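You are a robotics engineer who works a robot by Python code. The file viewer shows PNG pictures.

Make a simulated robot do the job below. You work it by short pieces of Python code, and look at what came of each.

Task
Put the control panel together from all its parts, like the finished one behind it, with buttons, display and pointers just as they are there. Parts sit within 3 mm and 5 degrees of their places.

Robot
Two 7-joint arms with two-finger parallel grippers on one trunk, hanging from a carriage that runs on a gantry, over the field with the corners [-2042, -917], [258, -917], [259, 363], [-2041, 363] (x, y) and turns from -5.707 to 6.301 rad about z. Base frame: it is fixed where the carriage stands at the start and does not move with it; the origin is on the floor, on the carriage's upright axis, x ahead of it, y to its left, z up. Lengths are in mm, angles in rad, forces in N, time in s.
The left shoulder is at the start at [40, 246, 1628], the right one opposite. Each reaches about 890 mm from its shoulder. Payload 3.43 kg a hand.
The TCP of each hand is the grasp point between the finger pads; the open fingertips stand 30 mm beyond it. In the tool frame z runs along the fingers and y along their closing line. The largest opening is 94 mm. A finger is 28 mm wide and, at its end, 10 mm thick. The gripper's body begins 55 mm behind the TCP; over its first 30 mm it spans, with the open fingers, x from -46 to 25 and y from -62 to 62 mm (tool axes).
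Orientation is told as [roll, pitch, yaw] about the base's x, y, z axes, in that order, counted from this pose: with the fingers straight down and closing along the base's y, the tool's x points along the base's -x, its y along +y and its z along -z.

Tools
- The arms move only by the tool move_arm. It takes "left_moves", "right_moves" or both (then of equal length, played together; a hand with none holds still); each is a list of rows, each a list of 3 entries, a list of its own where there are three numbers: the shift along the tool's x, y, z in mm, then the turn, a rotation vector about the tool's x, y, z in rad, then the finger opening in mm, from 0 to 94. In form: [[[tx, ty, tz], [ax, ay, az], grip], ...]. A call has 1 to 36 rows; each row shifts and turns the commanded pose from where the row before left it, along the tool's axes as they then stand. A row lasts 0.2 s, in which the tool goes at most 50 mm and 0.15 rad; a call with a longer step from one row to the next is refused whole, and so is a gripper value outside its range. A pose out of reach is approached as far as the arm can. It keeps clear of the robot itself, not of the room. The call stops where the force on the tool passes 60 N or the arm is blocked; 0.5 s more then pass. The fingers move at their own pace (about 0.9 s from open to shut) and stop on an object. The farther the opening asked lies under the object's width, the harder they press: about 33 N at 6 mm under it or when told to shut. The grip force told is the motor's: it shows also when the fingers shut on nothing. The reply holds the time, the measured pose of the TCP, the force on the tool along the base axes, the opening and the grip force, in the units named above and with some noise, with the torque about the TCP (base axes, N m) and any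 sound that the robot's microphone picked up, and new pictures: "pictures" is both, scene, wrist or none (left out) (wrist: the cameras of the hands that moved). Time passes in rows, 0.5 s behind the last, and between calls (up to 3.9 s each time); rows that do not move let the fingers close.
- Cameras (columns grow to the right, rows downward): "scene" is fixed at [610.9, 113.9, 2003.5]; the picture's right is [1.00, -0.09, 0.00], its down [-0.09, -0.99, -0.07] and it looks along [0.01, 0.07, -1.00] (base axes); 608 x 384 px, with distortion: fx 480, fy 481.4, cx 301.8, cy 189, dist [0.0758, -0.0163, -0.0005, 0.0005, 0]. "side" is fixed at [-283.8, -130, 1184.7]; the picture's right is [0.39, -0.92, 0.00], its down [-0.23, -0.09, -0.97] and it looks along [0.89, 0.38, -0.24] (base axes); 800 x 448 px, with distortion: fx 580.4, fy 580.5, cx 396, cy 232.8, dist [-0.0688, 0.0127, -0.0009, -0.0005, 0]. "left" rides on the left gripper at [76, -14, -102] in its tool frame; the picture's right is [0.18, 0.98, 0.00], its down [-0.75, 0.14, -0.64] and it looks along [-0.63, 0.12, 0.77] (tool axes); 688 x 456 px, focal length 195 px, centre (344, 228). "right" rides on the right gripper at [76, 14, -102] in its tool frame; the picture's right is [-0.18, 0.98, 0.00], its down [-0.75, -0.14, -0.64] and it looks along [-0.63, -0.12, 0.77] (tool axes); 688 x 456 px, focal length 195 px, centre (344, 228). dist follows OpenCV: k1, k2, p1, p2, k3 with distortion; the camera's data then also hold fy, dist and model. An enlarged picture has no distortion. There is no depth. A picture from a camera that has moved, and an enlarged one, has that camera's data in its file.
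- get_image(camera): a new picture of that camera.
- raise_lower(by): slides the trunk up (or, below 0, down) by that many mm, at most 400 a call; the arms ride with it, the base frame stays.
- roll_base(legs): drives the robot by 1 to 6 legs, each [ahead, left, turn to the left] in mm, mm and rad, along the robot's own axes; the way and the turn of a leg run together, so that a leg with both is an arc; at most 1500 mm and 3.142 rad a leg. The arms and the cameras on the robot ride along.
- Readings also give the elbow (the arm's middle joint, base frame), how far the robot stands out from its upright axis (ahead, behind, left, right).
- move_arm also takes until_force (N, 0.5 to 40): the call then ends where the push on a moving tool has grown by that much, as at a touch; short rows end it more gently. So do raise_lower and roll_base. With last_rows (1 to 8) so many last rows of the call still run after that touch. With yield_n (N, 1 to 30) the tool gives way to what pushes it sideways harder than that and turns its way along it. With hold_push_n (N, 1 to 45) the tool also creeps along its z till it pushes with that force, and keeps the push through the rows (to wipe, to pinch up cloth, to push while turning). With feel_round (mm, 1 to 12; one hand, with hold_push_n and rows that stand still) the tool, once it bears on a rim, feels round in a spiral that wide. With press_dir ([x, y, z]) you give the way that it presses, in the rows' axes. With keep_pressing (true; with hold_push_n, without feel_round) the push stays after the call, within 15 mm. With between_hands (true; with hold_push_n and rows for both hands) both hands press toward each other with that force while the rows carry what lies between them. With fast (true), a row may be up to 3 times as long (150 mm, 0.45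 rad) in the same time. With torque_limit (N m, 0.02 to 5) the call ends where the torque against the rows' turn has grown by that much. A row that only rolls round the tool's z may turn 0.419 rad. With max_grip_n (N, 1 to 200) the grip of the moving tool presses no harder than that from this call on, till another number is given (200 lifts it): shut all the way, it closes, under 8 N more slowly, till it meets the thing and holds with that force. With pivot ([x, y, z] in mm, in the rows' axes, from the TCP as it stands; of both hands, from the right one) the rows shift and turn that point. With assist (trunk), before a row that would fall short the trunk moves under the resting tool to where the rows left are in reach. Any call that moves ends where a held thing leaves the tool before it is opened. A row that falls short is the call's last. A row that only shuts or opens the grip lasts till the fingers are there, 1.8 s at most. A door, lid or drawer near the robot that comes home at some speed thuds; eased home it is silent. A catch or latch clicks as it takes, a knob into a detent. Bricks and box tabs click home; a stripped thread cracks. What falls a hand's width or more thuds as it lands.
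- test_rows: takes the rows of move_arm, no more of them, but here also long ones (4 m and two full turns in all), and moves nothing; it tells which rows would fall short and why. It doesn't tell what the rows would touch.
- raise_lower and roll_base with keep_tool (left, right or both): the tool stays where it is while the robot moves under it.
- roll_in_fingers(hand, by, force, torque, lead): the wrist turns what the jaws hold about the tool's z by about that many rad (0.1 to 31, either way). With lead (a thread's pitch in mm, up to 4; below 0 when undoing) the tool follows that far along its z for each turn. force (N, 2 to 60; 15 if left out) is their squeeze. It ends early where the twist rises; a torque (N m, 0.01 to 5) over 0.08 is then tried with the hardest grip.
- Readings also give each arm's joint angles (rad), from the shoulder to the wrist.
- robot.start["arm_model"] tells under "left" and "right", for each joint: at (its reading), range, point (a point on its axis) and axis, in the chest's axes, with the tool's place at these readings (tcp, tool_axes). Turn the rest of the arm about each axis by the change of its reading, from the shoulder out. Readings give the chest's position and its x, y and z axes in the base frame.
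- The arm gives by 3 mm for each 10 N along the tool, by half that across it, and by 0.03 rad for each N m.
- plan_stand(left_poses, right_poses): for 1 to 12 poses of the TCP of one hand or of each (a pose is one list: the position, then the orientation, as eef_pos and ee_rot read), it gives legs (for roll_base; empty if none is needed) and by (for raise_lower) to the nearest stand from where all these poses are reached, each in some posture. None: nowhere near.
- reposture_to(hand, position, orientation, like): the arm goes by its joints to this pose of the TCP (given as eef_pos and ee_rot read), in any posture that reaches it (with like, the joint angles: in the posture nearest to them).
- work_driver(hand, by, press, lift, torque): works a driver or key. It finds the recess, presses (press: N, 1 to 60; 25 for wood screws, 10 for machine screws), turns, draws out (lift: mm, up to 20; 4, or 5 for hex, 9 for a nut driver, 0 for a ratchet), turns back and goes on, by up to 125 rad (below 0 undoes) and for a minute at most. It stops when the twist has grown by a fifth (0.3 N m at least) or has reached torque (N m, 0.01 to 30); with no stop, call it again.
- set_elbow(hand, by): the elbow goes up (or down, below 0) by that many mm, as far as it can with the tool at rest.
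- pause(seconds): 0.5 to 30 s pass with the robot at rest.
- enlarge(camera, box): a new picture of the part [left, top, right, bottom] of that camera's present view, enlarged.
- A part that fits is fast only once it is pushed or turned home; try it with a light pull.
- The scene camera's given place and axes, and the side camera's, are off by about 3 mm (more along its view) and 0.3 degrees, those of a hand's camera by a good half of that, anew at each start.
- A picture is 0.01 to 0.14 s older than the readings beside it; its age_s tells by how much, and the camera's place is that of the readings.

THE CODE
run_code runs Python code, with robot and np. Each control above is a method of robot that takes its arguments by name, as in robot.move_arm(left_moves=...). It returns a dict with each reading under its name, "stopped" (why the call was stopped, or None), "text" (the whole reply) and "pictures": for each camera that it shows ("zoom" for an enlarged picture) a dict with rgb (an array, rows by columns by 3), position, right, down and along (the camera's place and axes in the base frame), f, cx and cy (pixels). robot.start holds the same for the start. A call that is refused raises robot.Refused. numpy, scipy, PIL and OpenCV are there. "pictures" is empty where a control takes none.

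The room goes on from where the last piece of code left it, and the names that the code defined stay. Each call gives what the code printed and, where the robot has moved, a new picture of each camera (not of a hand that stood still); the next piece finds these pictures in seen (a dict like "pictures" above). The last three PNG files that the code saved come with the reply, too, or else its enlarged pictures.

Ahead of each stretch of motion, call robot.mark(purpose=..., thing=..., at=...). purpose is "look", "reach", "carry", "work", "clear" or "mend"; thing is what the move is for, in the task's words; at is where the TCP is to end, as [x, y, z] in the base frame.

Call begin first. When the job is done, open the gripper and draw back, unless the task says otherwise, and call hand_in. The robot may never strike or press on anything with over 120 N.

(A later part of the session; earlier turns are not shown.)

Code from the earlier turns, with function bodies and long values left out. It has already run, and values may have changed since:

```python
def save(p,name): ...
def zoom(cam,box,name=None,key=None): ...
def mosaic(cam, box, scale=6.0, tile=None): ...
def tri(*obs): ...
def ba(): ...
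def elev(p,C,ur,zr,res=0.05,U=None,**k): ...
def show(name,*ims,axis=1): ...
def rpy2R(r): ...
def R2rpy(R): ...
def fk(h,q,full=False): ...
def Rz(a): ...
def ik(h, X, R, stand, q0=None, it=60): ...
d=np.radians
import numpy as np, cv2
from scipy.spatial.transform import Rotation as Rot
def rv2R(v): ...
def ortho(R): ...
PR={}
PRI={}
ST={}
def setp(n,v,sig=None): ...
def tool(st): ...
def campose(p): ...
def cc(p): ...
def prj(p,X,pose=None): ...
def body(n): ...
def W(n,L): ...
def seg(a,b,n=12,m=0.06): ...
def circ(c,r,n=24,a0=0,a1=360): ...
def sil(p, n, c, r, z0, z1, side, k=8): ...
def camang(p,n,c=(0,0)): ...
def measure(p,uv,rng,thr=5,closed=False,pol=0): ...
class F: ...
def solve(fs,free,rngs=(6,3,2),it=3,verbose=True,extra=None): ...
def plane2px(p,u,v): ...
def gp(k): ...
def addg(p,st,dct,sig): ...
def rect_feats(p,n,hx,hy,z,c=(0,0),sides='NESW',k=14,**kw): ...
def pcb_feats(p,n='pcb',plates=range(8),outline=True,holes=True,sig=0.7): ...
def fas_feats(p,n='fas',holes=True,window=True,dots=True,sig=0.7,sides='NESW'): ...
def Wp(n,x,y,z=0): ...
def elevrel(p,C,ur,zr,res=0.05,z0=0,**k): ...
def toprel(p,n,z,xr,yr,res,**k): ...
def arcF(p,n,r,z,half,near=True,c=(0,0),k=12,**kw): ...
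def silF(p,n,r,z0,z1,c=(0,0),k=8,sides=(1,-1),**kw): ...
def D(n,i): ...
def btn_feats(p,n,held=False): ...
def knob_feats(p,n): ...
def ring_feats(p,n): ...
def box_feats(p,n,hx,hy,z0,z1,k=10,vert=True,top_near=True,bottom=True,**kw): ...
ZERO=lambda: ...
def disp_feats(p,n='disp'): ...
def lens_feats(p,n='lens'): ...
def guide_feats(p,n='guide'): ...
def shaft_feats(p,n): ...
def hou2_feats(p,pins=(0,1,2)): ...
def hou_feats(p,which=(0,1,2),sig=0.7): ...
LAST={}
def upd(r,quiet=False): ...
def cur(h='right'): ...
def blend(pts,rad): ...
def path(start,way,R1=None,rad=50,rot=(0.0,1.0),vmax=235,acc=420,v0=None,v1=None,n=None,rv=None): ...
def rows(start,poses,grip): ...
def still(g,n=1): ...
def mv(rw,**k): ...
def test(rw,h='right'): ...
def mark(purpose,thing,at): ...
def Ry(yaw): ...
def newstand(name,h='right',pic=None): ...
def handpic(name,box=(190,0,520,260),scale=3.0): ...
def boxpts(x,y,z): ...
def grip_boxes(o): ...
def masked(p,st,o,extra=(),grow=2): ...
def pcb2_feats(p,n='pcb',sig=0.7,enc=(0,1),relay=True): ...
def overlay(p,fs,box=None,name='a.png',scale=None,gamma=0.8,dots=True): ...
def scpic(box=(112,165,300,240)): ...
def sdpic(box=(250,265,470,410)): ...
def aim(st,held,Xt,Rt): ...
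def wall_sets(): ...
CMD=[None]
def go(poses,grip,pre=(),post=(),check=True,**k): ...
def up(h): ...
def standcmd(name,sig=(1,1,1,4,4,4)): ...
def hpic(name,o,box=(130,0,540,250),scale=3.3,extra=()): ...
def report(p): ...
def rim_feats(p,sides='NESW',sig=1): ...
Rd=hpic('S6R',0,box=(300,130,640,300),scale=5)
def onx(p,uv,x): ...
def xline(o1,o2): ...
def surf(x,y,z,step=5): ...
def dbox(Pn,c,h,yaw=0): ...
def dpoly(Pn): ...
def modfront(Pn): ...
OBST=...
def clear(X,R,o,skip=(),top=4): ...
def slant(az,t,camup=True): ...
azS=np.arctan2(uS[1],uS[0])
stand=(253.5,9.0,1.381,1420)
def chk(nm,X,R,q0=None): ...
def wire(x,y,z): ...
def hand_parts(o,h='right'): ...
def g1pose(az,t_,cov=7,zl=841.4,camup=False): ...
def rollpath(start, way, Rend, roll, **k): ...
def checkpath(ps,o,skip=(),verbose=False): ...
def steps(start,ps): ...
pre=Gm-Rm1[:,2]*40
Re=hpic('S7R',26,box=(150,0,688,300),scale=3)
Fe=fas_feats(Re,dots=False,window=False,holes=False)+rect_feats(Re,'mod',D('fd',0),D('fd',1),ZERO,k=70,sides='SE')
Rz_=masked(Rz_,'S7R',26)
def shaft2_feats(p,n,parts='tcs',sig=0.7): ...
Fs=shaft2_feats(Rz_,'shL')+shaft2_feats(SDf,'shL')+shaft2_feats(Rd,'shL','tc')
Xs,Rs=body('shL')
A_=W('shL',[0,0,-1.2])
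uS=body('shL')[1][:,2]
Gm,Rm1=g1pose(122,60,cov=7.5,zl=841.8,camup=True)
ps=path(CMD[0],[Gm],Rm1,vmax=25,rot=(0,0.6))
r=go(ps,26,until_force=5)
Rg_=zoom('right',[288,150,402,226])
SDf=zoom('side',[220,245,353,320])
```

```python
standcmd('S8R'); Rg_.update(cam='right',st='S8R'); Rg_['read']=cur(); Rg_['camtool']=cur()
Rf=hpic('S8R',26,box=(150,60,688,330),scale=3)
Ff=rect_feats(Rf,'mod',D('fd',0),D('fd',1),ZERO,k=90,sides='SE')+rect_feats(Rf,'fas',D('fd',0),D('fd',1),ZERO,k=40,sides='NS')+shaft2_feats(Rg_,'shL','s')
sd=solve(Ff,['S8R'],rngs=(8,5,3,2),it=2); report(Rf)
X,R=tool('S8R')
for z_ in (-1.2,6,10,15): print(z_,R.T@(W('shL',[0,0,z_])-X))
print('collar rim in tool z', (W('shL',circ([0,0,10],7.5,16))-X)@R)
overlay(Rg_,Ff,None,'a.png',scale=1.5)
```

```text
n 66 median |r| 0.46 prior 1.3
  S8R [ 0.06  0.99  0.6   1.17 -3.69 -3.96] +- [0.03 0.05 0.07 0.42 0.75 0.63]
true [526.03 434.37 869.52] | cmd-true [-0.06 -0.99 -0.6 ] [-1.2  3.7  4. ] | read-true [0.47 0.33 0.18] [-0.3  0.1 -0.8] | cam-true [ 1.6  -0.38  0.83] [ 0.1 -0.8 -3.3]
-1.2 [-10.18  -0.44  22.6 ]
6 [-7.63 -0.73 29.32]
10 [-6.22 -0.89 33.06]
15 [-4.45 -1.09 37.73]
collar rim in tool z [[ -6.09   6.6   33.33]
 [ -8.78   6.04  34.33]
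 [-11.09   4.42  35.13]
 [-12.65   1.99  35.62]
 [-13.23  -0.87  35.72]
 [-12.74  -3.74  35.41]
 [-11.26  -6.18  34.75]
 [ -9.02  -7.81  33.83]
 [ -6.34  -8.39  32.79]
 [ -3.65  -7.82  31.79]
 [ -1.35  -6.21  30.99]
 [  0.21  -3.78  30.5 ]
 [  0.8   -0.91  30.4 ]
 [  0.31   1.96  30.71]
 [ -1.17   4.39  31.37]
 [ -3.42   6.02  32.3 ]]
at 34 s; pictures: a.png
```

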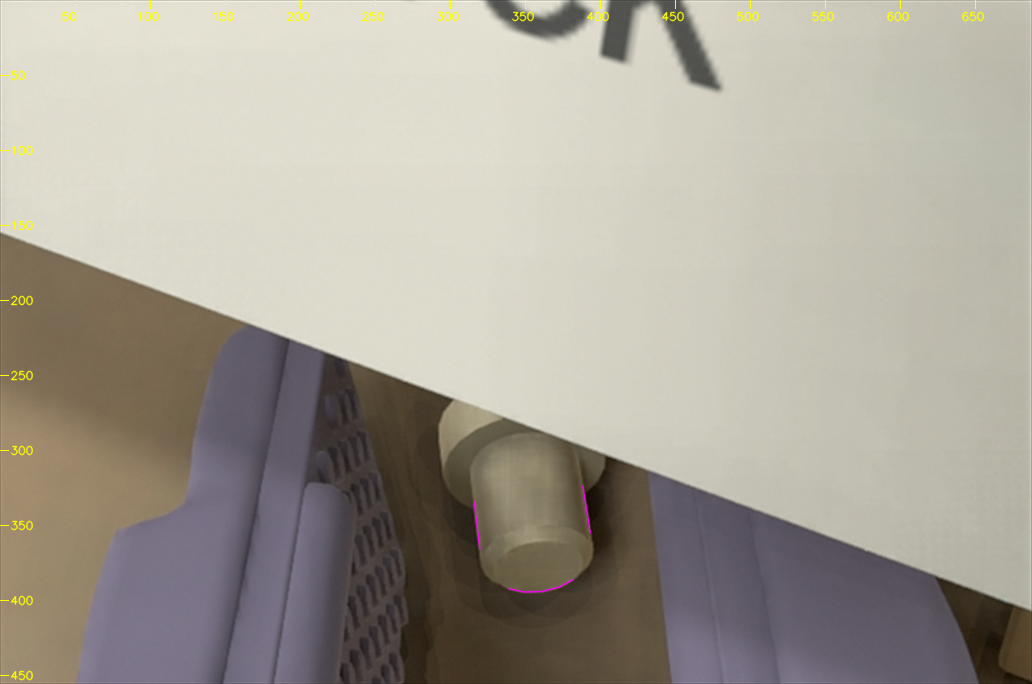

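```python
CMD[0]=tool('S8R'); X,R=CMD[0]
r=go([(X+R@[-2,-0.6,-0.8],R)],26,post=still(26)+still(0)+still(0,2),max_grip_n=6)
Rg_=zoom('right',[288,150,402,226]); SDf=zoom('side',[220,245,353,320]); SDf['cam']='side'
save(Rg_,'a.png'); save(SDf,'b.png')
```

```text
t 38.0 stop None | R [526.7, 431.6, 869.0] [0.007, 1.046, -1.011] F [-0.3, 0.5, 0.8] M [0.01, 0.0, 0.01] open 9.3 7.3
    ["right joints allow a turn about the tool's z of: [4.538, -0.698]"]
   rows 5 reading-cmd [ 0.29 -1.01  0.81] [-0.33  0.08 -0.81] elbow [674.4, -20.4, 1124.9] chest z 1419.6
at 38 s; pictures: scene, right, side, a.png, b.png
```

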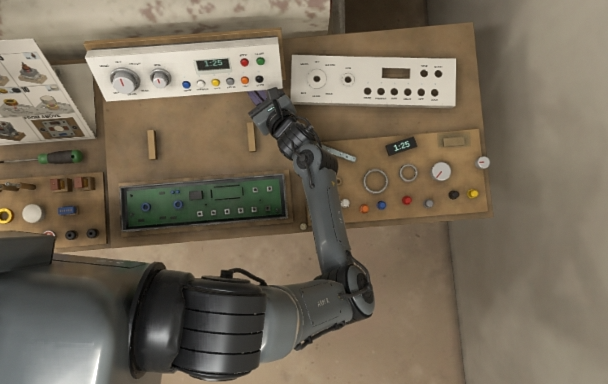

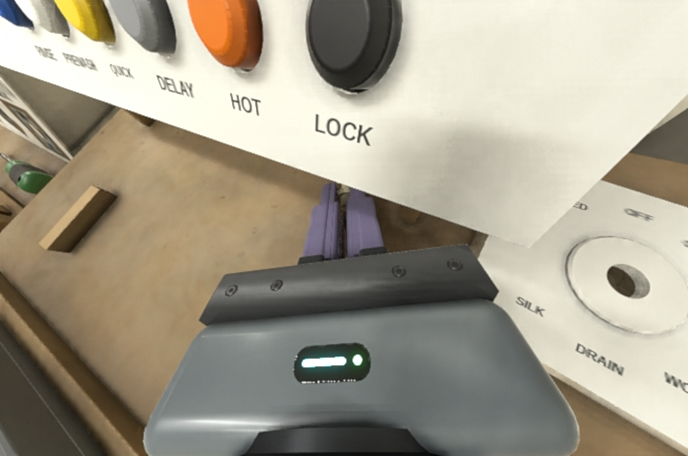

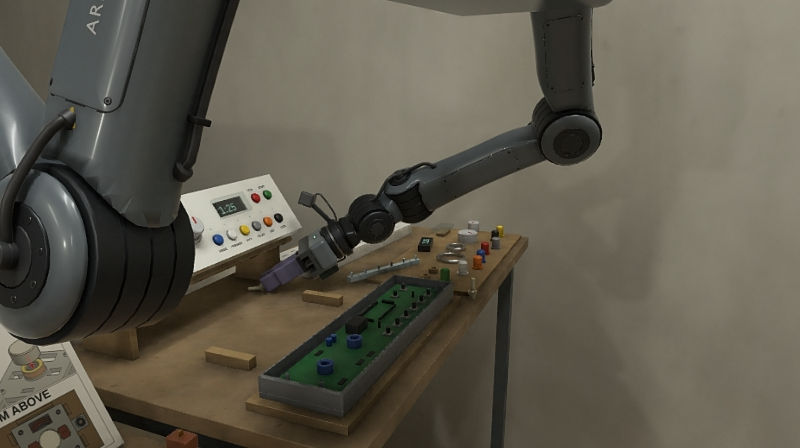

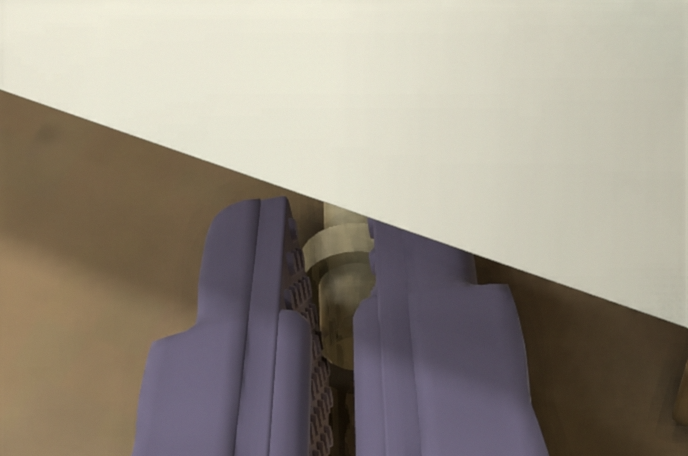

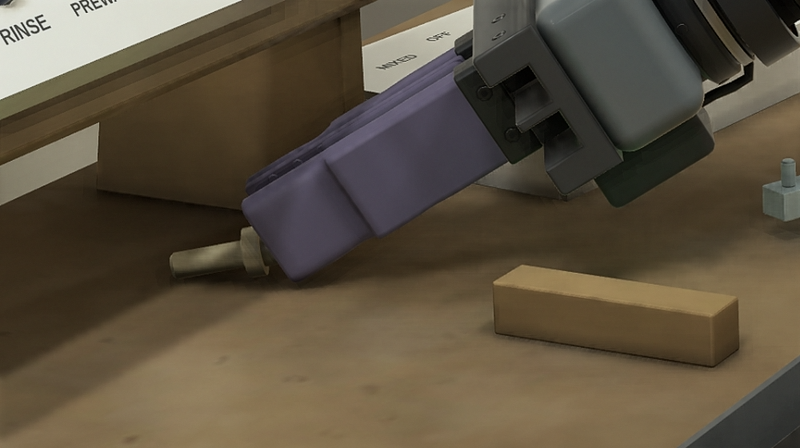

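```python
OBST['sheet']=lambda Pn:dbox((Pn-np.array([-60,442.5,931.6]))@Rot.from_euler('x',np.arctan2(261.7,150.6)).as_matrix(),(0,0,-4),(174,152,6))
def clearh(h,X,R,o,skip=(),top=3):
    out=[]
    for pn,Pn in hand_parts(o,h).items():
        Wd=Pn@R.T+X
        for on,f in OBST.items():
            if (pn,on) in skip or on in skip: continue
            out.append((round(float(f(Wd).min()),1),pn,on))
    return sorted(out)[:top]
X,R=CMD[0]; Atool=R.T@(W('shL',[0,0,-1.2])-X); utool=R.T@uS; Atool[1]=0; utool[1]=0; utool/=np.linalg.norm(utool); print(Atool,utool)
qR=LAST['right_joint angles']; qL=LAST['left_joint angles']
for az,t_ in [(160,100),(165,105),(170,100),(155,105)]:
    Rh=slant(d(az),d(t_)); Xh=np.array([385,285,1000.])
    q,e,m_,p=ik('right',Xh,Rh,stand,qR,it=80); print('R',az,t_,q,round(e,1),round(m_,2),p[3].round(),p[4].round())
    u=Rh@utool; Aw=Xh+Rh@Atool; zl=-u; RLh=slant(np.arctan2(zl[1],zl[0]),np.arccos(-zl[2]),False); XLh=Aw+u*21-zl*30
    for back in (0,45):
        q,e,m_,p=ik('left',XLh-zl*back,RLh,stand,qL,it=80); print('   L',(XLh-zl*back).round(),q,round(e,1),round(m_,2),p[3].round(),clearh('left',XLh-zl*back,RLh,24,top=1))
for yaw in (0,30,60,90):
    q,e,m_,p=ik('left',[248,182,918],Ry(d(yaw)),stand,qL,it=80); print('place',yaw,q,round(e,1),round(m_,2),p[3].round())
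```

```text
[-8.18  0.   23.4 ] [0.35 0.   0.94]
R 160 100 [ 0.29  0.91 -1.38  1.71  0.15  0.86 -2.59] 0.0 0.41 [ 760.   27. 1198.] [ 606.  172. 1008.]
   L [ 321.  308. 1022.] [-0.21 -0.4  -0.11  1.96  1.03 -2.01 -2.65] 144.6 0.0 [ 146.   37. 1110.] [(62.4, 'body', 'knobs')]
   L [ 284.  322. 1045.] [-0.18 -0.4  -0.    2.06  0.84 -2.01 -2.53] 192.0 0.0 [ 145.   46. 1107.] [(64.7, 'body', 'knobs')]
R 165 105 [ 0.38  0.86 -1.48  1.61  0.22  1.01 -2.52] 0.0 0.48 [ 752.   48. 1193.] [605. 186. 992.]
   L [ 321.  302. 1028.] [-0.26 -0.4  -0.24  2.04  1.14 -2.01 -2.6 ] 61.3 0.0 [ 146.   19. 1114.] [(77.1, 'body', 'knobs')]
   L [ 286.  312. 1054.] [-0.26 -0.4  -0.14  2.15  0.93 -2.01 -2.45] 109.1 0.0 [ 144.   20. 1112.] [(84.4, 'body', 'knobs')]
R 170 100 [ 0.48  0.89 -1.54  1.65  0.09  0.97 -2.56] 0.0 0.44 [ 762.   65. 1209.] [ 615.  209. 1013.]
   L [ 318.  297. 1022.] [-0.28 -0.4  -0.18  2.03  1.31 -2.01 -2.77] 100.4 0.0 [ 144.   13. 1114.] [(78.3, 'body', 'knobs')]
   L [ 280.  304. 1045.] [-0.29 -0.4  -0.08  2.15  1.09 -2.01 -2.61] 137.4 0.0 [ 140.   10. 1113.] [(86.0, 'body', 'knobs')]
R 155 105 [ 0.22  0.86 -1.36  1.67  0.3   0.91 -2.56] 0.0 0.44 [ 747.   15. 1183.] [591. 151. 988.]
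   L [ 325.  313. 1028.] [-0.18 -0.4  -0.17  1.96  0.9  -2.01 -2.52] 112.9 0.0 [ 149.   43. 1110.] [(62.7, 'body', 'knobs')]
   L [ 292.  328. 1054.] [-0.14 -0.4  -0.06  2.05  0.72 -2.01 -2.41] 167.5 0.0 [ 148.   56. 1108.] [(65.1, 'body', 'knobs')]
place 0 [-0.28  0.35 -0.9   2.12 -0.15 -1.68 -0.29] 0.0 0.33 [ -85.   41. 1101.]
place 30 [-0.26  0.36 -0.94  2.12 -0.07 -1.68  0.2 ] 0.0 0.33 [ -88.   47. 1101.]
place 60 [-0.25  0.38 -0.97  2.12  0.   -1.68  0.68] 0.0 0.33 [ -91.   53. 1101.]
place 90 [-0.22  0.39 -1.02  2.12  0.1  -1.68  1.15] 0.0 0.33 [ -93.   61. 1101.]
at 38 s; pictures: none, as the robot has not moved
```

```python
qL0=[0,0.8,-0.9,2.0,-0.3,-0.8,-0.5]
for az,t_,Xh in [(165,105,[385,285,1000.]),(170,108,[400,280,1000.]),(175,110,[410,270,1000.]),(170,110,[420,250,1000.])]:
    Rh=slant(d(az),d(t_)); Xh=np.array(Xh)
    q,e,m_,p=ik('right',Xh,Rh,stand,qR,it=80); print('R',az,t_,q,round(e,1),round(m_,2),p[3].round(),p[4].round(),clearh('right',Xh,Rh,10,top=1))
    u=Rh@utool; Aw=Xh+Rh@Atool; zl=-u; RLh=slant(np.arctan2(zl[1],zl[0]),np.arccos(-zl[2]),False); XLh=Aw+u*21-zl*30
    for back in (0,45):
        q,e,m_,p=ik('left',XLh-zl*back,RLh,stand,qL0,it=80); print('   L',(XLh-zl*back).round(),q,round(e,1),round(m_,2),p[3].round(),clearh('left',XLh-zl*back,RLh,24,top=1))
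Rh=slant(d(172),d(108)); Xh=np.array([410,265,1000.])
u=Rh@utool; Aw=Xh+Rh@Atool; zl=-u; RLh=slant(np.arctan2(zl[1],zl[0]),np.arccos(-zl[2]),False); XLh=Aw+u*21-zl*30
X,R=CMD[0]
psR=path(CMD[0],[X+up(3)-R[:,2]*25,X-R[:,2]*95+up(10),[500,300,985],Xh],Rh,rad=[10,40,50],rot=(70,1.0),v0=(25,45),vmax=150)
CMDL=[cur('left')]
psL=path(CMDL[0],[[130,400,1195],XLh-zl*110,XLh-zl*45],RLh,rad=[120,50],rot=(0.05,0.9),vmax=200)
n=max(len(psR),len(psL)); print(len(psR),len(psL))
psR=path(CMD[0],[X+up(3)-R[:,2]*25,X-R[:,2]*95+up(10),[500,300,985],Xh],Rh,rad=[10,40,50],rot=(70,1.0),v0=(25,45),vmax=150,n=n)
psL=path(CMDL[0],[[130,400,1195],XLh-zl*110,XLh-zl*45],RLh,rad=[120,50],rot=(0.05,0.9),vmax=200,n=n)
print([clearh('right',X,R,10,skip=[('fingers','table')],top=1)[0] for X,R in psR])
print([clearh('left',X,R,24,top=1)[0] for X,R in psL])
print(robot.test_rows(left_moves=rows(CMDL[0],psL,24),right_moves=rows(CMD[0],psR,0))['text'])
```

```text
R 165 105 [ 0.38  0.86 -1.48  1.61  0.22  1.01 -2.52] 0.0 0.48 [ 752.   48. 1193.] [605. 186. 992.] [(18.8, 'wrist', 'housing')]
   L [ 321.  302. 1028.] [ 0.38  0.69 -0.95  2.06 -0.91 -0.18  0.63] 0.0 0.46 [-152.  250. 1170.] [(77.1, 'body', 'knobs')]
   L [ 286.  312. 1054.] [ 0.41  0.82 -0.91  2.14 -0.92 -0.1   0.69] 0.0 0.37 [-184.  254. 1198.] [(84.4, 'body', 'knobs')]
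R 170 108 [ 0.44  0.85 -1.55  1.54  0.27  1.15 -2.45] 0.0 0.55 [ 752.   61. 1196.] [617. 196. 984.] [(13.8, 'wrist', 'housing')]
   L [ 336.  291. 1031.] [ 0.34  0.64 -0.93  2.11 -0.91 -0.36  0.7 ] 0.0 0.4 [-139.  240. 1156.] [(93.2, 'body', 'knobs')]
   L [ 302.  297. 1060.] [ 0.38  0.77 -0.91  2.22 -0.93 -0.29  0.79] 0.0 0.29 [-173.  248. 1185.] [(104.4, 'body', 'knobs')]
R 175 110 [ 0.49  0.84 -1.62  1.5   0.3   1.26 -2.4 ] 0.0 0.6 [ 751.   72. 1199.] [625. 201. 978.] [(10.1, 'wrist', 'housing')]
   L [ 347.  276. 1034.] [ 0.26  0.59 -0.91  2.17 -0.91 -0.53  0.74] 0.0 0.35 [-127.  219. 1139.] [(112.3, 'body', 'knobs')]
   L [ 313.  278. 1063.] [ 0.32  0.72 -0.9   2.29 -0.93 -0.47  0.86] 0.0 0.23 [-162.  235. 1169.] [(126.6, 'body', 'knobs')]
R 170 110 [ 0.39  0.9  -1.57  1.56  0.34  1.22 -2.44] 0.0 0.56 [ 761.   44. 1202.] [631. 165. 978.] [(7.0, 'wrist', 'housing')]
   L [ 358.  261. 1034.] [ 0.34  0.57 -1.    2.15 -0.92 -0.49  0.75] 0.0 0.37 [-118.  239. 1144.] [(120.5, 'body', 'knobs')]
   L [ 324.  267. 1063.] [ 0.41  0.7  -1.    2.27 -0.94 -0.42  0.86] 0.0 0.25 [-152.  256. 1174.] [(132.5, 'body', 'knobs')]
17 19
[(12.4, 'body', 'fascia'), (13.4, 'body', 'panel'), (13.0, 'body', 'panel'), (13.8, 'body', 'panel'), (20.5, 'fingers', 'panel'), (25.3, 'fingers', 'panel'), (25.7, 'fingers', 'panel'), (31.7, 'fingers', 'panel'), (44.1, 'fingers', 'panel'), (58.1, 'fingers', 'panel'), (59.5, 'box', 'housing'), (59.5, 'box', 'housing'), (57.9, 'box', 'housing'), (48.0, 'wrist', 'tray'), (36.7, 'wrist', 'tray'), (23.4, 'wrist', 'tray'), (17.8, 'wrist', 'tray'), (12.4, 'wrist', 'housing'), (12.7, 'wrist', 'housing')]
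[(82.1, 'fingers', 'sheet'), (78.8, 'fingers', 'sheet'), (78.6, 'fingers', 'sheet'), (85.4, 'fingers', 'sheet'), (95.3, 'fingers', 'sheet'), (102.3, 'fingers', 'sheet'), (108.2, 'fingers', 'sheet'), (114.7, 'fingers', 'sheet'), (122.1, 'fingers', 'sheet'), (133.1, 'fingers', 'sheet'), (135.5, 'fingers', 'knobs'), (125.7, 'fingers', 'knobs'), (122.1, 'fingers', 'knobs'), (126.9, 'fingers', 'knobs'), (134.1, 'fingers', 'knobs'), (131.5, 'body', 'knobs'), (126.6, 'body', 'knobs'), (122.3, 'body', 'knobs'), (120.9, 'body', 'knobs')]
left hand would fall short: row 6, 7, 8, 14, 15, 16 (row 6: joint 4 at its end (1 is at the shoulder); short by 25.0 mm and 0.122 rad; another posture of the arm reaches the last pose; with assist the robot looks for a place from which the rows are in reach)
at 38 s; pictures: scene, side
```

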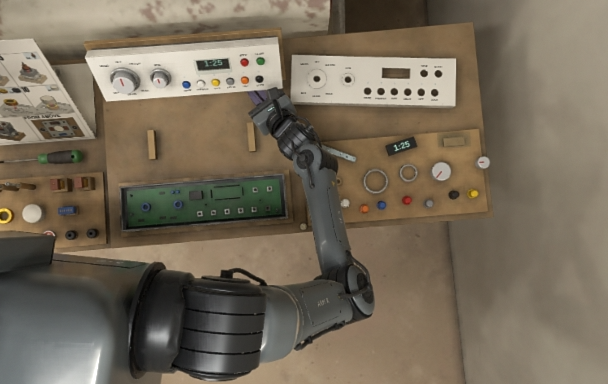

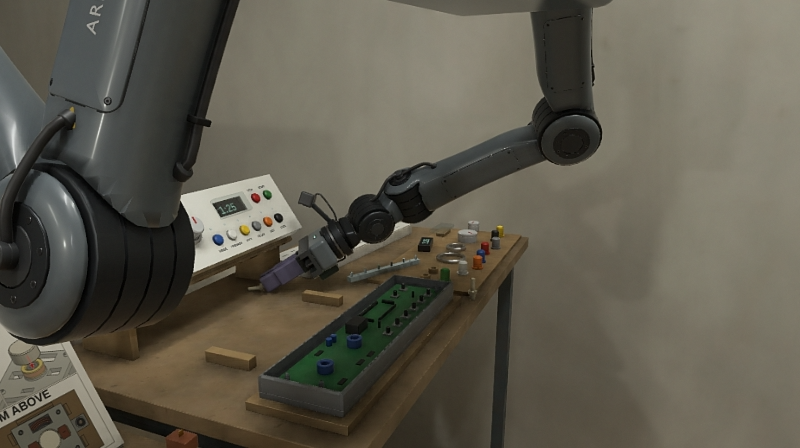

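```python
def plan(Xh,az,t_,via,rotL):
    global Rh,RLh,XLh,zl,psR,psL
    Rh=slant(d(az),d(t_)); Xh=np.array(Xh,float)
    u=Rh@utool; Aw=Xh+Rh@Atool; zl=-u; RLh=slant(np.arctan2(zl[1],zl[0]),np.arccos(-zl[2]),False); XLh=Aw+u*21-zl*30
    X,R=CMD[0]
    fR=lambda n=None:path(CMD[0],[X+up(3)-R[:,2]*25,X-R[:,2]*95+up(10),[510,300,990],Xh],Rh,rad=[10,40,50],rot=(70,1.0),v0=(25,45),vmax=150,n=n)
    fL=lambda n=None:path(CMDL[0],via+[XLh-zl*40],RLh,rad=120,rot=rotL,vmax=200,n=n)
    n=max(len(fR()),len(fL())); psR=fR(n); psL=fL(n)
    print(n,min([clearh('right',X,R,10,skip=[('fingers','table')],top=1)[0] for X,R in psR[4:]]),min([clearh('left',X,R,24,top=1)[0] for X,R in psL]))
    print('wrist-shoulder',[int(np.linalg.norm(X-R[:,2]*190-[19.5,94.7,1420])) for X,R in psL])
    print(robot.test_rows(left_moves=rows(CMDL[0],psL,24),right_moves=rows(CMD[0],psR,0))['text'])
plan([440,285,1010],170,103,[[190,480,1150]],(0.1,1.0))
```

```text
19 (20.3, 'fingers', 'panel') (55.9, 'fingers', 'knobs')
wrist-shoulder [356, 348, 338, 330, 323, 319, 318, 318, 320, 323, 328, 335, 343, 353, 366, 377, 383, 385, 385]
left hand would fall short: row 13, 14, 15, 16, 17, 18 (row 13: the arm would meet the robot's body; short by 7.0 mm and 0.035 rad; another posture of the arm reaches the last pose; with assist the robot looks for a place from which the rows are in reach)
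at 38 s; pictures: scene, side
```

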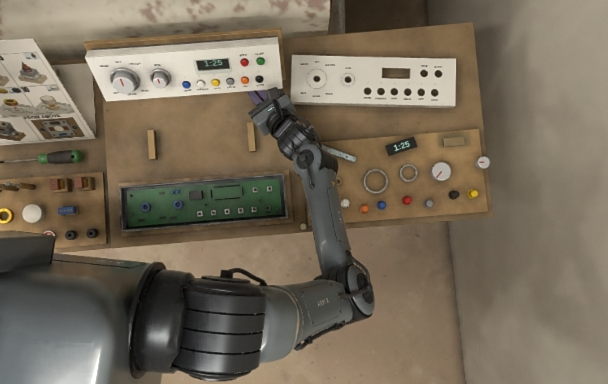

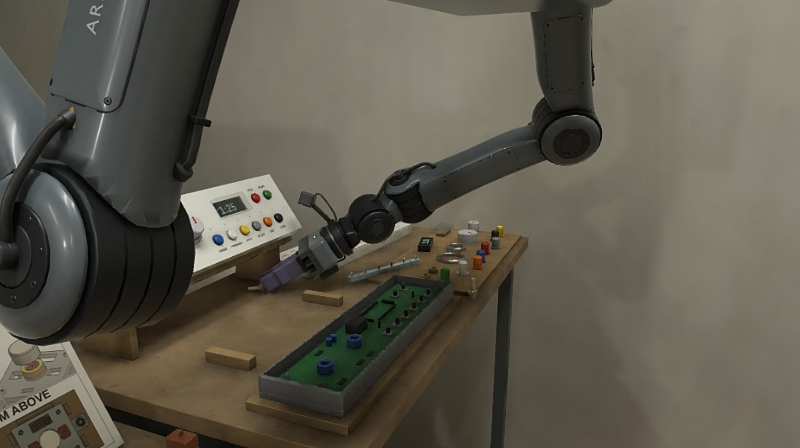

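```python
def testL(ps,o=24):
    return robot.test_rows(left_moves=rows(CMDL[0],ps,o))['text'][:170]
def slerp3(ps,Ra,Rb,Rc,f):
    # smooth turn Ra -> (near Rb) -> Rc along the rows
    N=len(ps); out=[]
    for i,(X,_) in enumerate(ps):
        s_=(i+1)/N; s_=s_*s_*(3-2*s_)*0.4+0.6*s_
        A1=rv2R(Rot.from_matrix(Rb@Ra.T).as_rotvec()*s_)@Ra; A2=rv2R(Rot.from_matrix(Rc@Rb.T).as_rotvec()*s_)@Rb
        out.append((X,rv2R(Rot.from_matrix(A2@A1.T).as_rotvec()*s_)@A1))
    return out
for Xh,az,t_ in [([440,285,1010],170,103),([450,280,1010],180,103),([460,270,1015],185,105),([470,290,1020],180,110)]:
    Rh=slant(d(az),d(t_)); Xh=np.array(Xh,float)
    u=Rh@utool; Aw=Xh+Rh@Atool; zl=-u; RLh=slant(np.arctan2(zl[1],zl[0]),np.arccos(-zl[2]),False); XLh=Aw+u*21-zl*30
    print(Xh,az,t_,XLh)
    for nm,via,Rb in [('direct',[[190,480,1150]],None),('yaw first',[[190,480,1150]],slant(d(20),d(10),False)),('pitch first',[[190,480,1170]],slant(d(60),d(60),False))]:
        ps=path(CMDL[0],via+[XLh-zl*40],RLh,rad=120,rot=(0.1,1.0),vmax=200,n=22)
        if Rb is not None: ps=slerp3(ps,CMDL[0][1],Rb,RLh,0)
        print('  ',nm,testL(ps+[(XLh,RLh)]))
```

```text
[ 440.  285. 1010.] 170 103 [ 373.98  296.64 1035.63]
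   direct left hand would fall short: row 15, 16, 17, 18, 19, 20, 21, 22, 23 (row 15: the arm would meet the robot's body; short by 11.0 mm and 0.052 rad; another posture of the ar
   yaw first left hand would fall short: row 11, 12, 13, 14, 15, 16, 17, 18, 19, 20, 21, 22 (row 11: the arm would meet the robot's body; short by 3.0 mm and 0.017 rad; another postur
   pitch first left hand would fall short: row 11, 12, 13, 14, 15, 16, 17, 18, 19, 20, 21, 23 (row 11: the arm would meet the robot's body; short by 23.0 mm and 0.087 rad; another postu
[ 450.  280. 1010.] 180 103 [ 382.96  280.   1035.63]
   direct left hand would fall short: row 13, 15, 16, 17, 18, 19, 20, 21, 22, 23 (row 13: the arm would meet the robot's body; short by 9.0 mm and 0.035 rad; another posture of the
   yaw first left hand would fall short: row 16, 19, 20, 21, 22, 23 (row 16: the arm would meet the robot's body; short by 18.0 mm and 0.052 rad; another posture of the arm reaches th
   pitch first left hand would fall short: row 11, 12, 13, 14, 15, 16, 17, 18, 19, 20, 21, 23 (row 11: the arm would meet the robot's body; short by 27.0 mm and 0.087 rad; another postu
[ 460.  270. 1015.] 185 105 [ 394.15  264.24 1042.95]
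   direct left hand would fall short: row 13, 15, 16, 17, 18, 19, 20, 21, 22, 23 (row 13: the arm would meet the robot's body; short by 9.0 mm and 0.035 rad; another posture of the
   yaw first left hand would fall short: row 16, 19, 20, 21, 22, 23 (row 16: the arm would meet the robot's body; short by 9.0 mm and 0.017 rad; another posture of the arm reaches the
   pitch first left hand would fall short: row 11, 12, 13, 14, 15, 16, 17, 18, 19, 20, 21, 23 (row 11: the arm would meet the robot's body; short by 30.0 mm and 0.07 rad; another postur
[ 470.  290. 1020.] 180 110 [ 406.58  290.   1053.61]
   direct left hand would fall short: row 17, 18, 19, 20, 21, 22, 23 (row 17: the arm would meet the robot's body; short by 5.0 mm and 0.017 rad; another posture of the arm reaches
   yaw first left hand would fall short: row 6, 17, 20, 21, 22, 23 (row 6: the arm would meet the robot's body; short by 10.0 mm and 0.035 rad; another posture of the arm reaches the 
   pitch first left hand would fall short: row 12, 13, 14, 15, 16, 17, 18, 19, 20, 23 (row 12: the arm would meet the robot's body; short by 27.0 mm and 0.087 rad; another posture of th
at 38 s; pictures: scene, side
```

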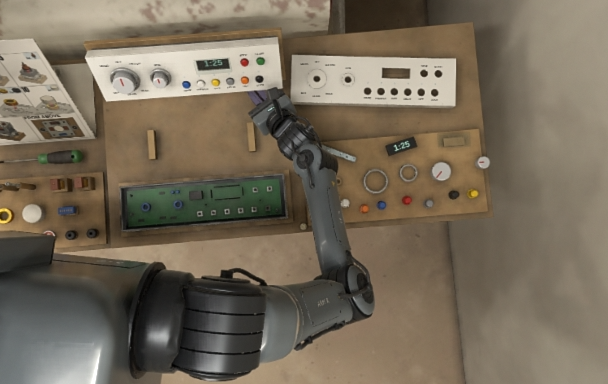

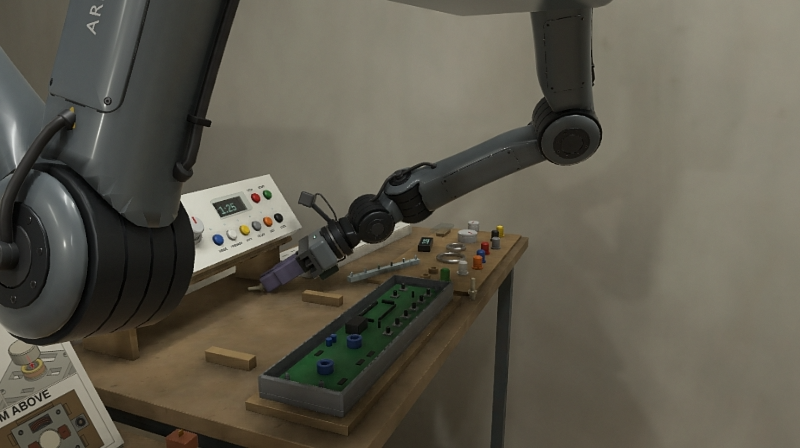

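```python
Xh=np.array([440,280,1010.]); Rh=slant(d(172),d(103))
u=Rh@utool; Aw=Xh+Rh@Atool; zl=-u; RLh=slant(np.arctan2(zl[1],zl[0]),np.arccos(-zl[2]),False); XLh=Aw+u*21-zl*30
qg,e,m_,p=ik('left',XLh-zl*45,RLh,stand,[0.5,0.85,-1.1,2.1,-0.6,-0.3,0.5],it=80); print(qg,e,m_,p[3])
Cc=np.array([253.5,9,1420]); Hc=Rz(1.381); qL=np.array(LAST['left_joint angles'])
for a in np.linspace(0,1,11):
    x,Rq,p,_=fk('left',qL+(qg-qL)*a,True); X=Hc@x+Cc
    print(round(a,1),X.round(),(Hc@p[3]+Cc).round(),clearh('left',X,Hc@Rq,94,top=2))
X,R=CMD[0]
psR=path(CMD[0],[X+up(3)-R[:,2]*25,X-R[:,2]*95+up(10),[510,300,990],Xh],Rh,rad=[10,40,50],rot=(70,1.0),v0=(25,45),vmax=150)
print(len(psR),min([clearh('right',X,R,10,skip=[('fingers','table')],top=1)[0] for X,R in psR[3:]]),clearh('right',*psR[-1],10)); test(rows(CMD[0],psR,0))
```

```text
[ 0.47  0.75 -1.1   2.18 -0.71 -0.28  0.78] 1.459981718683976e-12 0.3314951556820356 [-162.86  266.45 1189.53]
0.0 [ -68.  553. 1176.] [ -56.  162. 1095.] [(73.7, 'fingers', 'sheet'), (129.8, 'body', 'sheet')]
0.1 [ -23.  586. 1205.] [ -66.  178. 1101.] [(114.2, 'fingers', 'sheet'), (143.7, 'body', 'sheet')]
0.2 [  34.  608. 1230.] [ -76.  192. 1108.] [(145.2, 'fingers', 'sheet'), (147.7, 'cam', 'sheet')]
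0.3 [  98.  615. 1248.] [ -87.  206. 1116.] [(145.9, 'cam', 'sheet'), (162.0, 'fingers', 'sheet')]
0.4 [ 167.  607. 1253.] [ -97.  218. 1125.] [(137.8, 'cam', 'sheet'), (175.4, 'body', 'sheet')]
0.5 [ 232.  582. 1246.] [-107.  229. 1134.] [(130.6, 'cam', 'sheet'), (152.9, 'cam', 'panel')]
0.6 [ 289.  543. 1224.] [-118.  239. 1144.] [(126.5, 'cam', 'sheet'), (130.0, 'cam', 'panel')]
0.7 [ 331.  491. 1191.] [-129.  248. 1155.] [(109.5, 'cam', 'knobs'), (109.5, 'fingers', 'panel')]
0.8 [ 354.  429. 1149.] [-140.  255. 1166.] [(89.8, 'cam', 'knobs'), (101.1, 'fingers', 'knobs')]
0.9 [ 356.  363. 1104.] [-151.  262. 1177.] [(73.3, 'fingers', 'knobs'), (80.6, 'fingers', 'panel')]
1.0 [ 337.  295. 1061.] [-163.  266. 1190.] [(83.9, 'fingers', 'knobs'), (105.6, 'body', 'knobs')]
16 (18.8, 'body', 'panel') [(43.1, 'wrist', 'tray'), (51.0, 'wrist', 'housing'), (61.1, 'wrist', 'guide')]
test 16 rows: every row is in reach
at 38 s; pictures: scene, side
```

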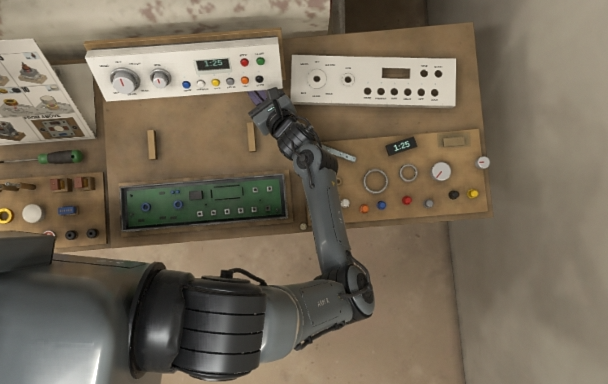

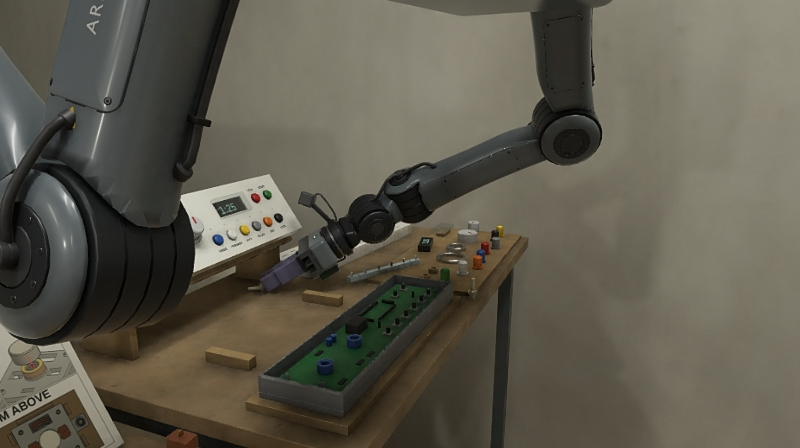

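```python
def jointpath(h,q0,q1,start,end,n):
    a=np.linspace(0,1,400); dv=np.minimum(1,np.minimum(a,1-a)/0.2+1e-3); s_=np.cumsum(dv); s_/=s_[-1]; s_=np.interp(np.arange(n+1)/n,a,s_); s_[0]=0
    F_=[fk(h,q0+(q1-q0)*v) for v in s_]; F_=[(Hc@x+Cc,Hc@ortho(r_)) for x,r_ in F_]
    d0,d1=start[0]-F_[0][0],end[0]-F_[-1][0]; r0,r1=[Rot.from_matrix(A[1]@B[1].T).as_rotvec() for A,B in ((start,F_[0]),(end,F_[-1]))]
    return [(x+d0*(1-v)+d1*v,rv2R(r0*(1-v)+r1*v)@r_) for (x,r_),v in list(zip(F_,s_))[1:]]
n=22
psL=jointpath('left',qL,qg,CMDL[0],(XLh-zl*45,RLh),n); print(steps(CMDL[0],psL))
psR=path(CMD[0],[X+up(3)-R[:,2]*25,X-R[:,2]*95+up(10),[510,300,990],Xh],Rh,rad=[10,40,50],rot=(70,1.0),v0=(25,45),vmax=150,n=n) if False else None
X,R=CMD[0]; psR=path(CMD[0],[X+up(3)-R[:,2]*25,X-R[:,2]*95+up(10),[510,300,990],Xh],Rh,rad=[10,40,50],rot=(70,1.0),v0=(25,45),vmax=150,n=n)
print(testL(psL+[(XLh,RLh)]))
print(robot.test_rows(left_moves=rows(CMDL[0],psL,24),right_moves=rows(CMD[0],psR,0))['text'])
```

```text
(np.float64(45.25696862362745), np.float64(0.14448675717864248))
every row is in reach
every row is in reach
at 38 s; pictures: scene, side
```

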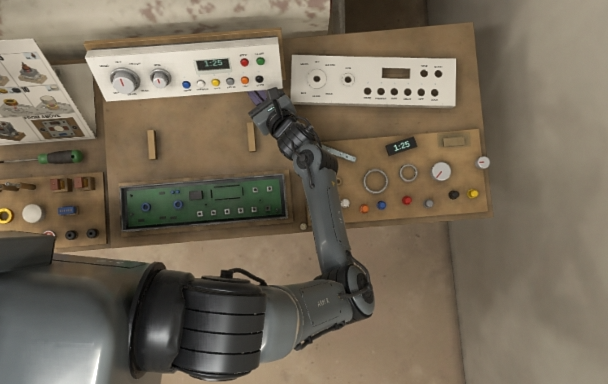

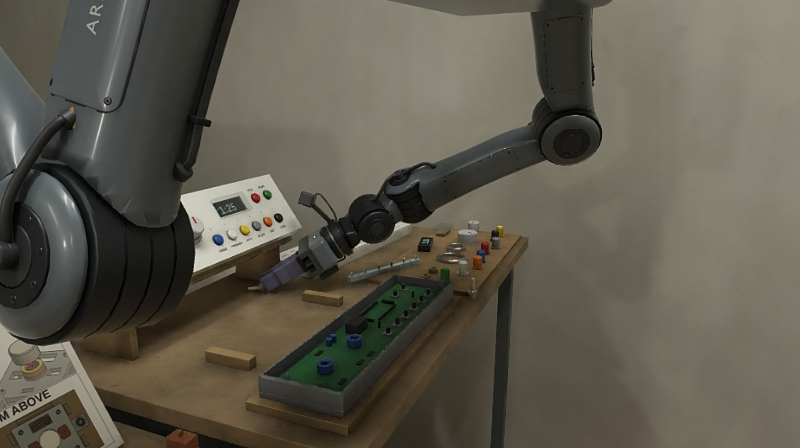

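```python
def go2(psL,gL,psR,gR,postL=(),postR=(),**k):
    a={}
    if psL is not None: a['left_moves']=rows(CMDL[0],psL,gL)+list(postL)
    if psR is not None: a['right_moves']=rows(CMD[0],psR,gR)+list(postR)
    t=robot.test_rows(**a)['text']; assert t.startswith('every row is in reach'),t
    r=upd(robot.move_arm(pictures='none',**a,**k))
    print('   L',r['left_eef_pos'],r['left_ee_rot'],'F',r['left_ft_force'],'M',r['left_moment'],'open',r['left_opening'],r['left_grasp_force'],'elbow',r['left_elbow'],r['left_joint angles'])
    if r['stopped'] is None:
        if psL: CMDL[0]=psL[-1]
        if psR: CMD[0]=psR[-1]
    else:
        if psL is not None: CMDL[0]=cur('left')
        if psR is not None: CMD[0]=cur()
    for h,c in (('left',CMDL),('right',CMD)): print('   ',h,'reading-cmd',cur(h)[0]-c[0][0],Rot.from_matrix(cur(h)[1]@c[0][1].T).as_rotvec()*1e3)
    return r
mark('mend','fallen knob shaft',Xh)
r=go2(psL,24,psR,0,max_grip_n=12)
```

```text
t 42.9 stop None | R [439.7, 279.6, 1010.3] [-3.126, 1.347, 3.021] F [0.2, 0.1, -0.7] M [0.01, 0.02, -0.01] open 8.9 12.5
    ["left joints allow a turn about the tool's z of: [3.665, -2.443]", "right joints allow a turn about the tool's z of: [6.283, -1.222]"]
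   L [335.8, 292.6, 1059.7] [0.009, -0.984, -0.151] F [-0.2, -0.2, -0.1] M [0.01, -0.01, 0.02] open 24.1 0.0 elbow [-89.7, 156.4, 1102.4] [0.04, 0.405, -0.494, 2.143, -1.225, -0.428, 0.595]
    left reading-cmd [-0.76 -1.94 -0.93] [ 4.6  -3.06 -3.89]
    right reading-cmd [-0.3 -0.4  0.3] [-3.86 -2.62  3.84]
at 43 s; pictures: scene, right, left, side
```

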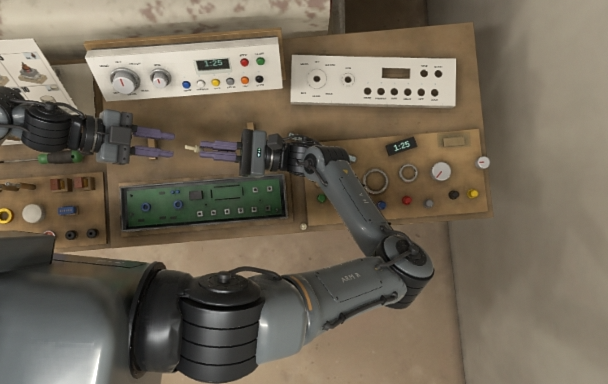

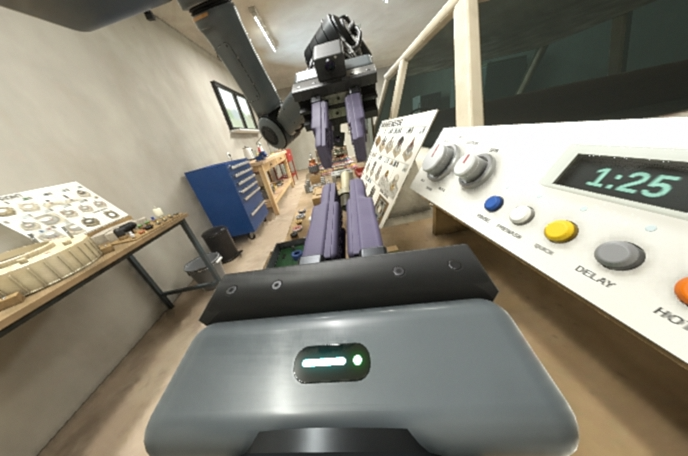

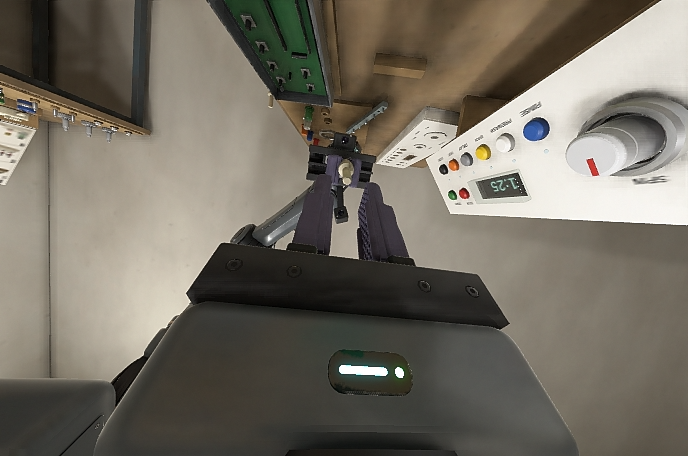

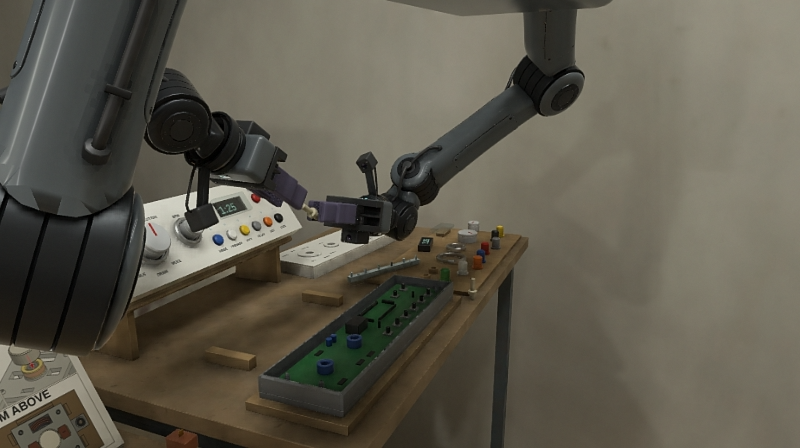

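```python
def standL(name):
    ST[name]=(CMDL[0][0].copy(),CMDL[0][1].copy()); setp(name,np.zeros(6),1)
    X,R=cur('left'); e=np.r_[X-CMDL[0][0],Rot.from_matrix(R@CMDL[0][1].T).as_rotvec()*1e3]
    PR[name][:]=e*0.8; PRI[name]=(e*0.8,np.array([.7,.7,.7,2,2,2]))
def lpic(name,o,box=(130,0,540,250),scale=3.3,extra=()):
    p=mosaic('left',list(box),scale=scale); standL(name); p['st']=name; p['read']=cur('left'); p['camtool']=cur('left')
    return masked(p,name,o,extra)
def z6(cam,X,st=None):
    # sharp picture around a world point
    Wd,Ht={'scene':(608,384),'side':(800,448)}.get(cam,(688,456)); base=robot.start['pictures'][cam]
    p=dict(cam=cam,st=st,f=base['f'],cx=base['cx'],cy=base['cy'],position=base['position'],right=base['right'],down=base['down'],along=base['along'])
    uv=prj(p,np.array(X,float)); 
    if 'dist' in base:
        n_=(uv-[base['cx'],base['cy']])/base['f']; r2=n_@n_; uv=n_*(1+base['dist'][0]*r2+base['dist'][1]*r2*r2)*base['f']+[base['cx'],base['cy']]
    w,h=Wd/6,Ht/6; l=np.clip(uv[0]-w/2,0,Wd-w); t_=np.clip(uv[1]-h/2,0,Ht-h)
    q=zoom(cam,[l,t_,l+w,t_+h]); q['cam']=cam; q['st']=st; return q
def around(p,X,r=(130,100)):
    uv=prj(p,np.array(X,float)); return [uv[0]-r[0],uv[1]-r[1],uv[0]+r[0],uv[1]+r[1]]
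La=lpic('S9L',24,box=(190,0,688,240),scale=3.3); standcmd('S9R')
FL=fas_feats(La,'mod',holes=False,window=False)+pcb_feats(La,'pcbs',holes=False)+rim_feats(La,'NE')
sd=solve(FL,['S9L'],rngs=(8,5,3,2),it=2); report(La)
X,R=tool('S9R'); u=R@utool; Aw=X+R@Atool
def setaxis(n,O,u,sig): setp(n,[*O,(np.arctan2(u[1],u[0])-np.pi/2)*1e3,-np.arccos(u[2])*1e3,0],sig)
setaxis('shH',Aw+u*1.2,u,[3,3,3,100,100,0.001])
mid=Aw+u*22
Pa=masked(z6('scene',mid),'S9R',9); Pb=masked(z6('side',mid),'S9R',9); Pc=masked(z6('left',mid,'S9L'),'S9L',24); Pd=masked(z6('right',mid,'S9R'),'S9R',9)
Fs=shaft2_feats(Pa,'shH','tc')+shaft2_feats(Pb,'shH','tc')+shaft2_feats(Pc,'shH','t')+arcF(Pc,'shH',7.5,15,180)
sd=solve(Fs,['shH'],rngs=(12,8,4,2),it=2)
print(W('shH',[0,0,-1.2])-Aw,body('shH')[1][:,2],u)
for p,nm in ((Pa,'a.png'),(Pb,'b.png'),(Pc,'c.png')): overlay(p,Fs,around(p,mid),nm,scale=3)
```

```text
n 254 median |r| 0.29 prior 4.9
  S9L [-0.69 -0.64 -0.91  6.44 -4.22 -1.79] +- [0.08 0.11 0.05 0.25 0.34 0.41]
true [ 335.88  293.9  1059.72] | cmd-true [0.69 0.64 0.91] [-6.4  4.2  1.8] | read-true [-0.08 -1.3  -0.02] [-1.8  1.2 -2.1] | cam-true [-0.08 -1.3  -0.02] [-1.8  1.2 -2.1]
n 77 median |r| 0.32 prior 0.6
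  shH [ 413.11  283.49 1008.4  1381.42 -946.8     0.  ] +- [0.11 0.07 0.08 3.72 3.78 0.  ]
[-1.38  0.13  0.3 ] [-0.8   0.15  0.58] [-0.82  0.12  0.55]
at 43 s; pictures: a.png, b.png, c.png
```

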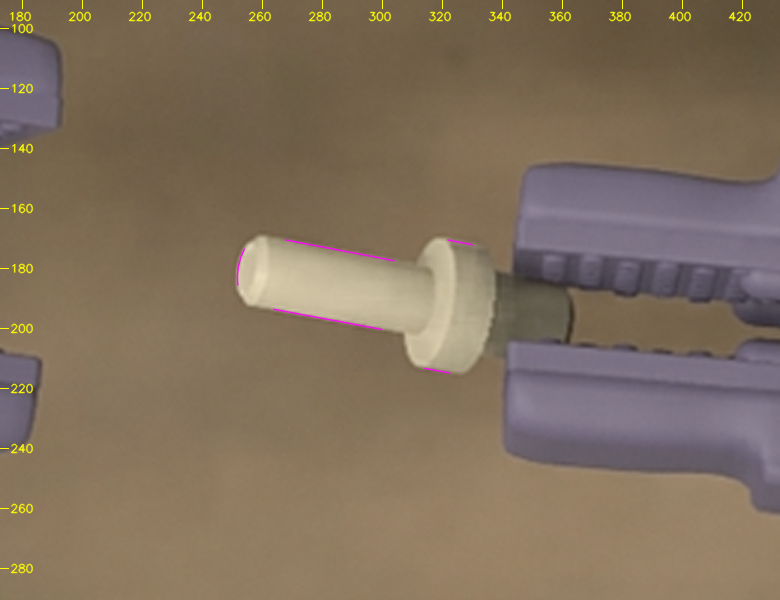

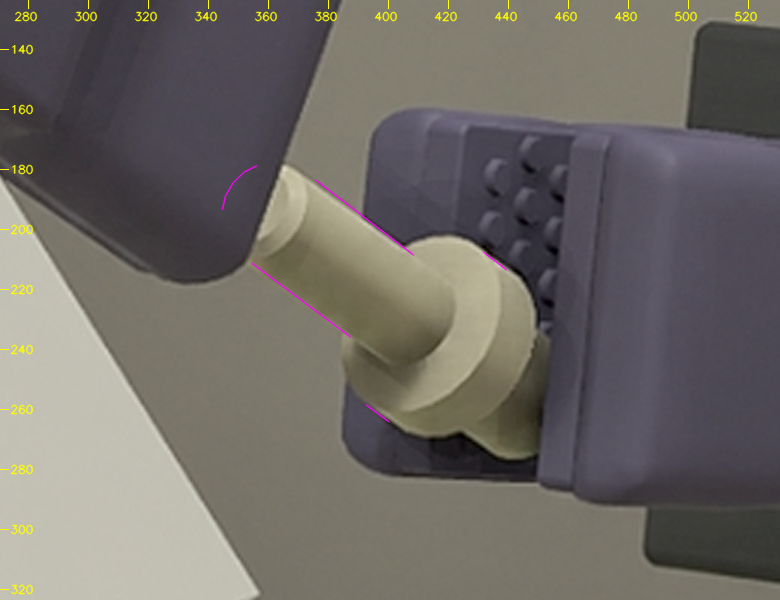

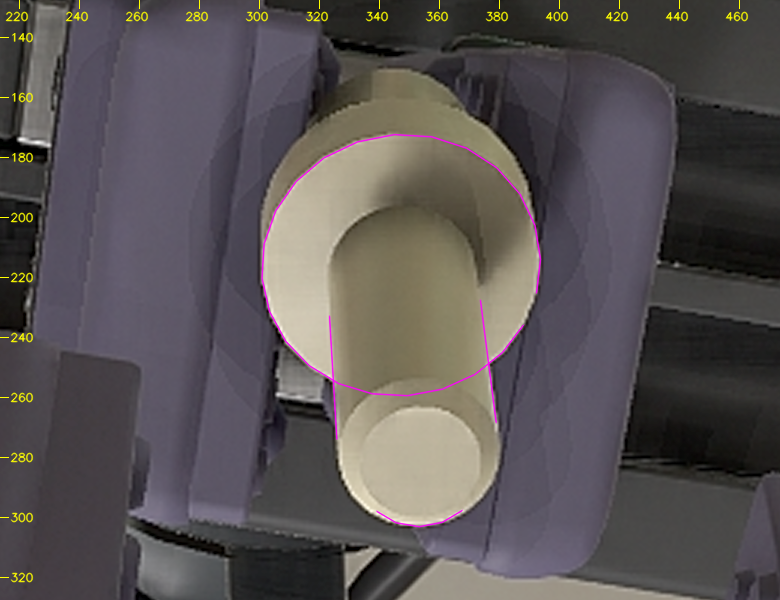

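```python
CMDL[0]=tool('S9L'); u=body('shH')[1][:,2]
zl=-u; xl=CMDL[0][1][:,0]; xl=xl-zl*(xl@zl); xl/=np.linalg.norm(xl); RLg=np.array([xl,np.cross(zl,xl),zl]).T
XLg=W('shH',[0,0,19])+u*30; print(XLg,CMDL[0][1].T@(XLg-CMDL[0][0]))
ps=path(CMDL[0],[XLg+u*22,XLg],RLg,rad=10,vmax=45,rot=(0,0.5))
mark('mend','fallen knob shaft',XLg)
r=go2(ps,24,None,None,postL=still(24,2)+still(0)+still(0),max_grip_n=8)
Pc=z6('left',mid,'S9L'); Pa=z6('scene',mid); save(Pc,'a.png'); save(Pa,'b.png')
```

```text
[ 374.06  290.98 1037.03] [-2.21  2.33 44.39]
t 46.1 stop None | R [439.7, 279.4, 1010.2] [-3.125, 1.344, 3.023] F [-0.2, 0.8, 0.2] M [-0.03, -0.02, 0.0] open 8.9 12.6
    ["left joints allow a turn about the tool's z of: [3.84, -2.443]"]
   L [374.0, 289.5, 1036.4] [-0.026, -0.948, -0.154] F [-0.1, -0.8, -0.7] M [0.04, -0.01, 0.03] open 6.7 17.8 elbow [-65.4, 181.8, 1101.3] [0.141, 0.36, -0.651, 2.018, -1.155, -0.475, 0.578]
    left reading-cmd [-0.06 -1.48 -0.63] [ 1.38 -1.73  2.16]
    right reading-cmd [-0.3 -0.6  0.2] [-3.71  0.38  4.87]
at 46 s; pictures: scene, left, side, a.png, b.png
```

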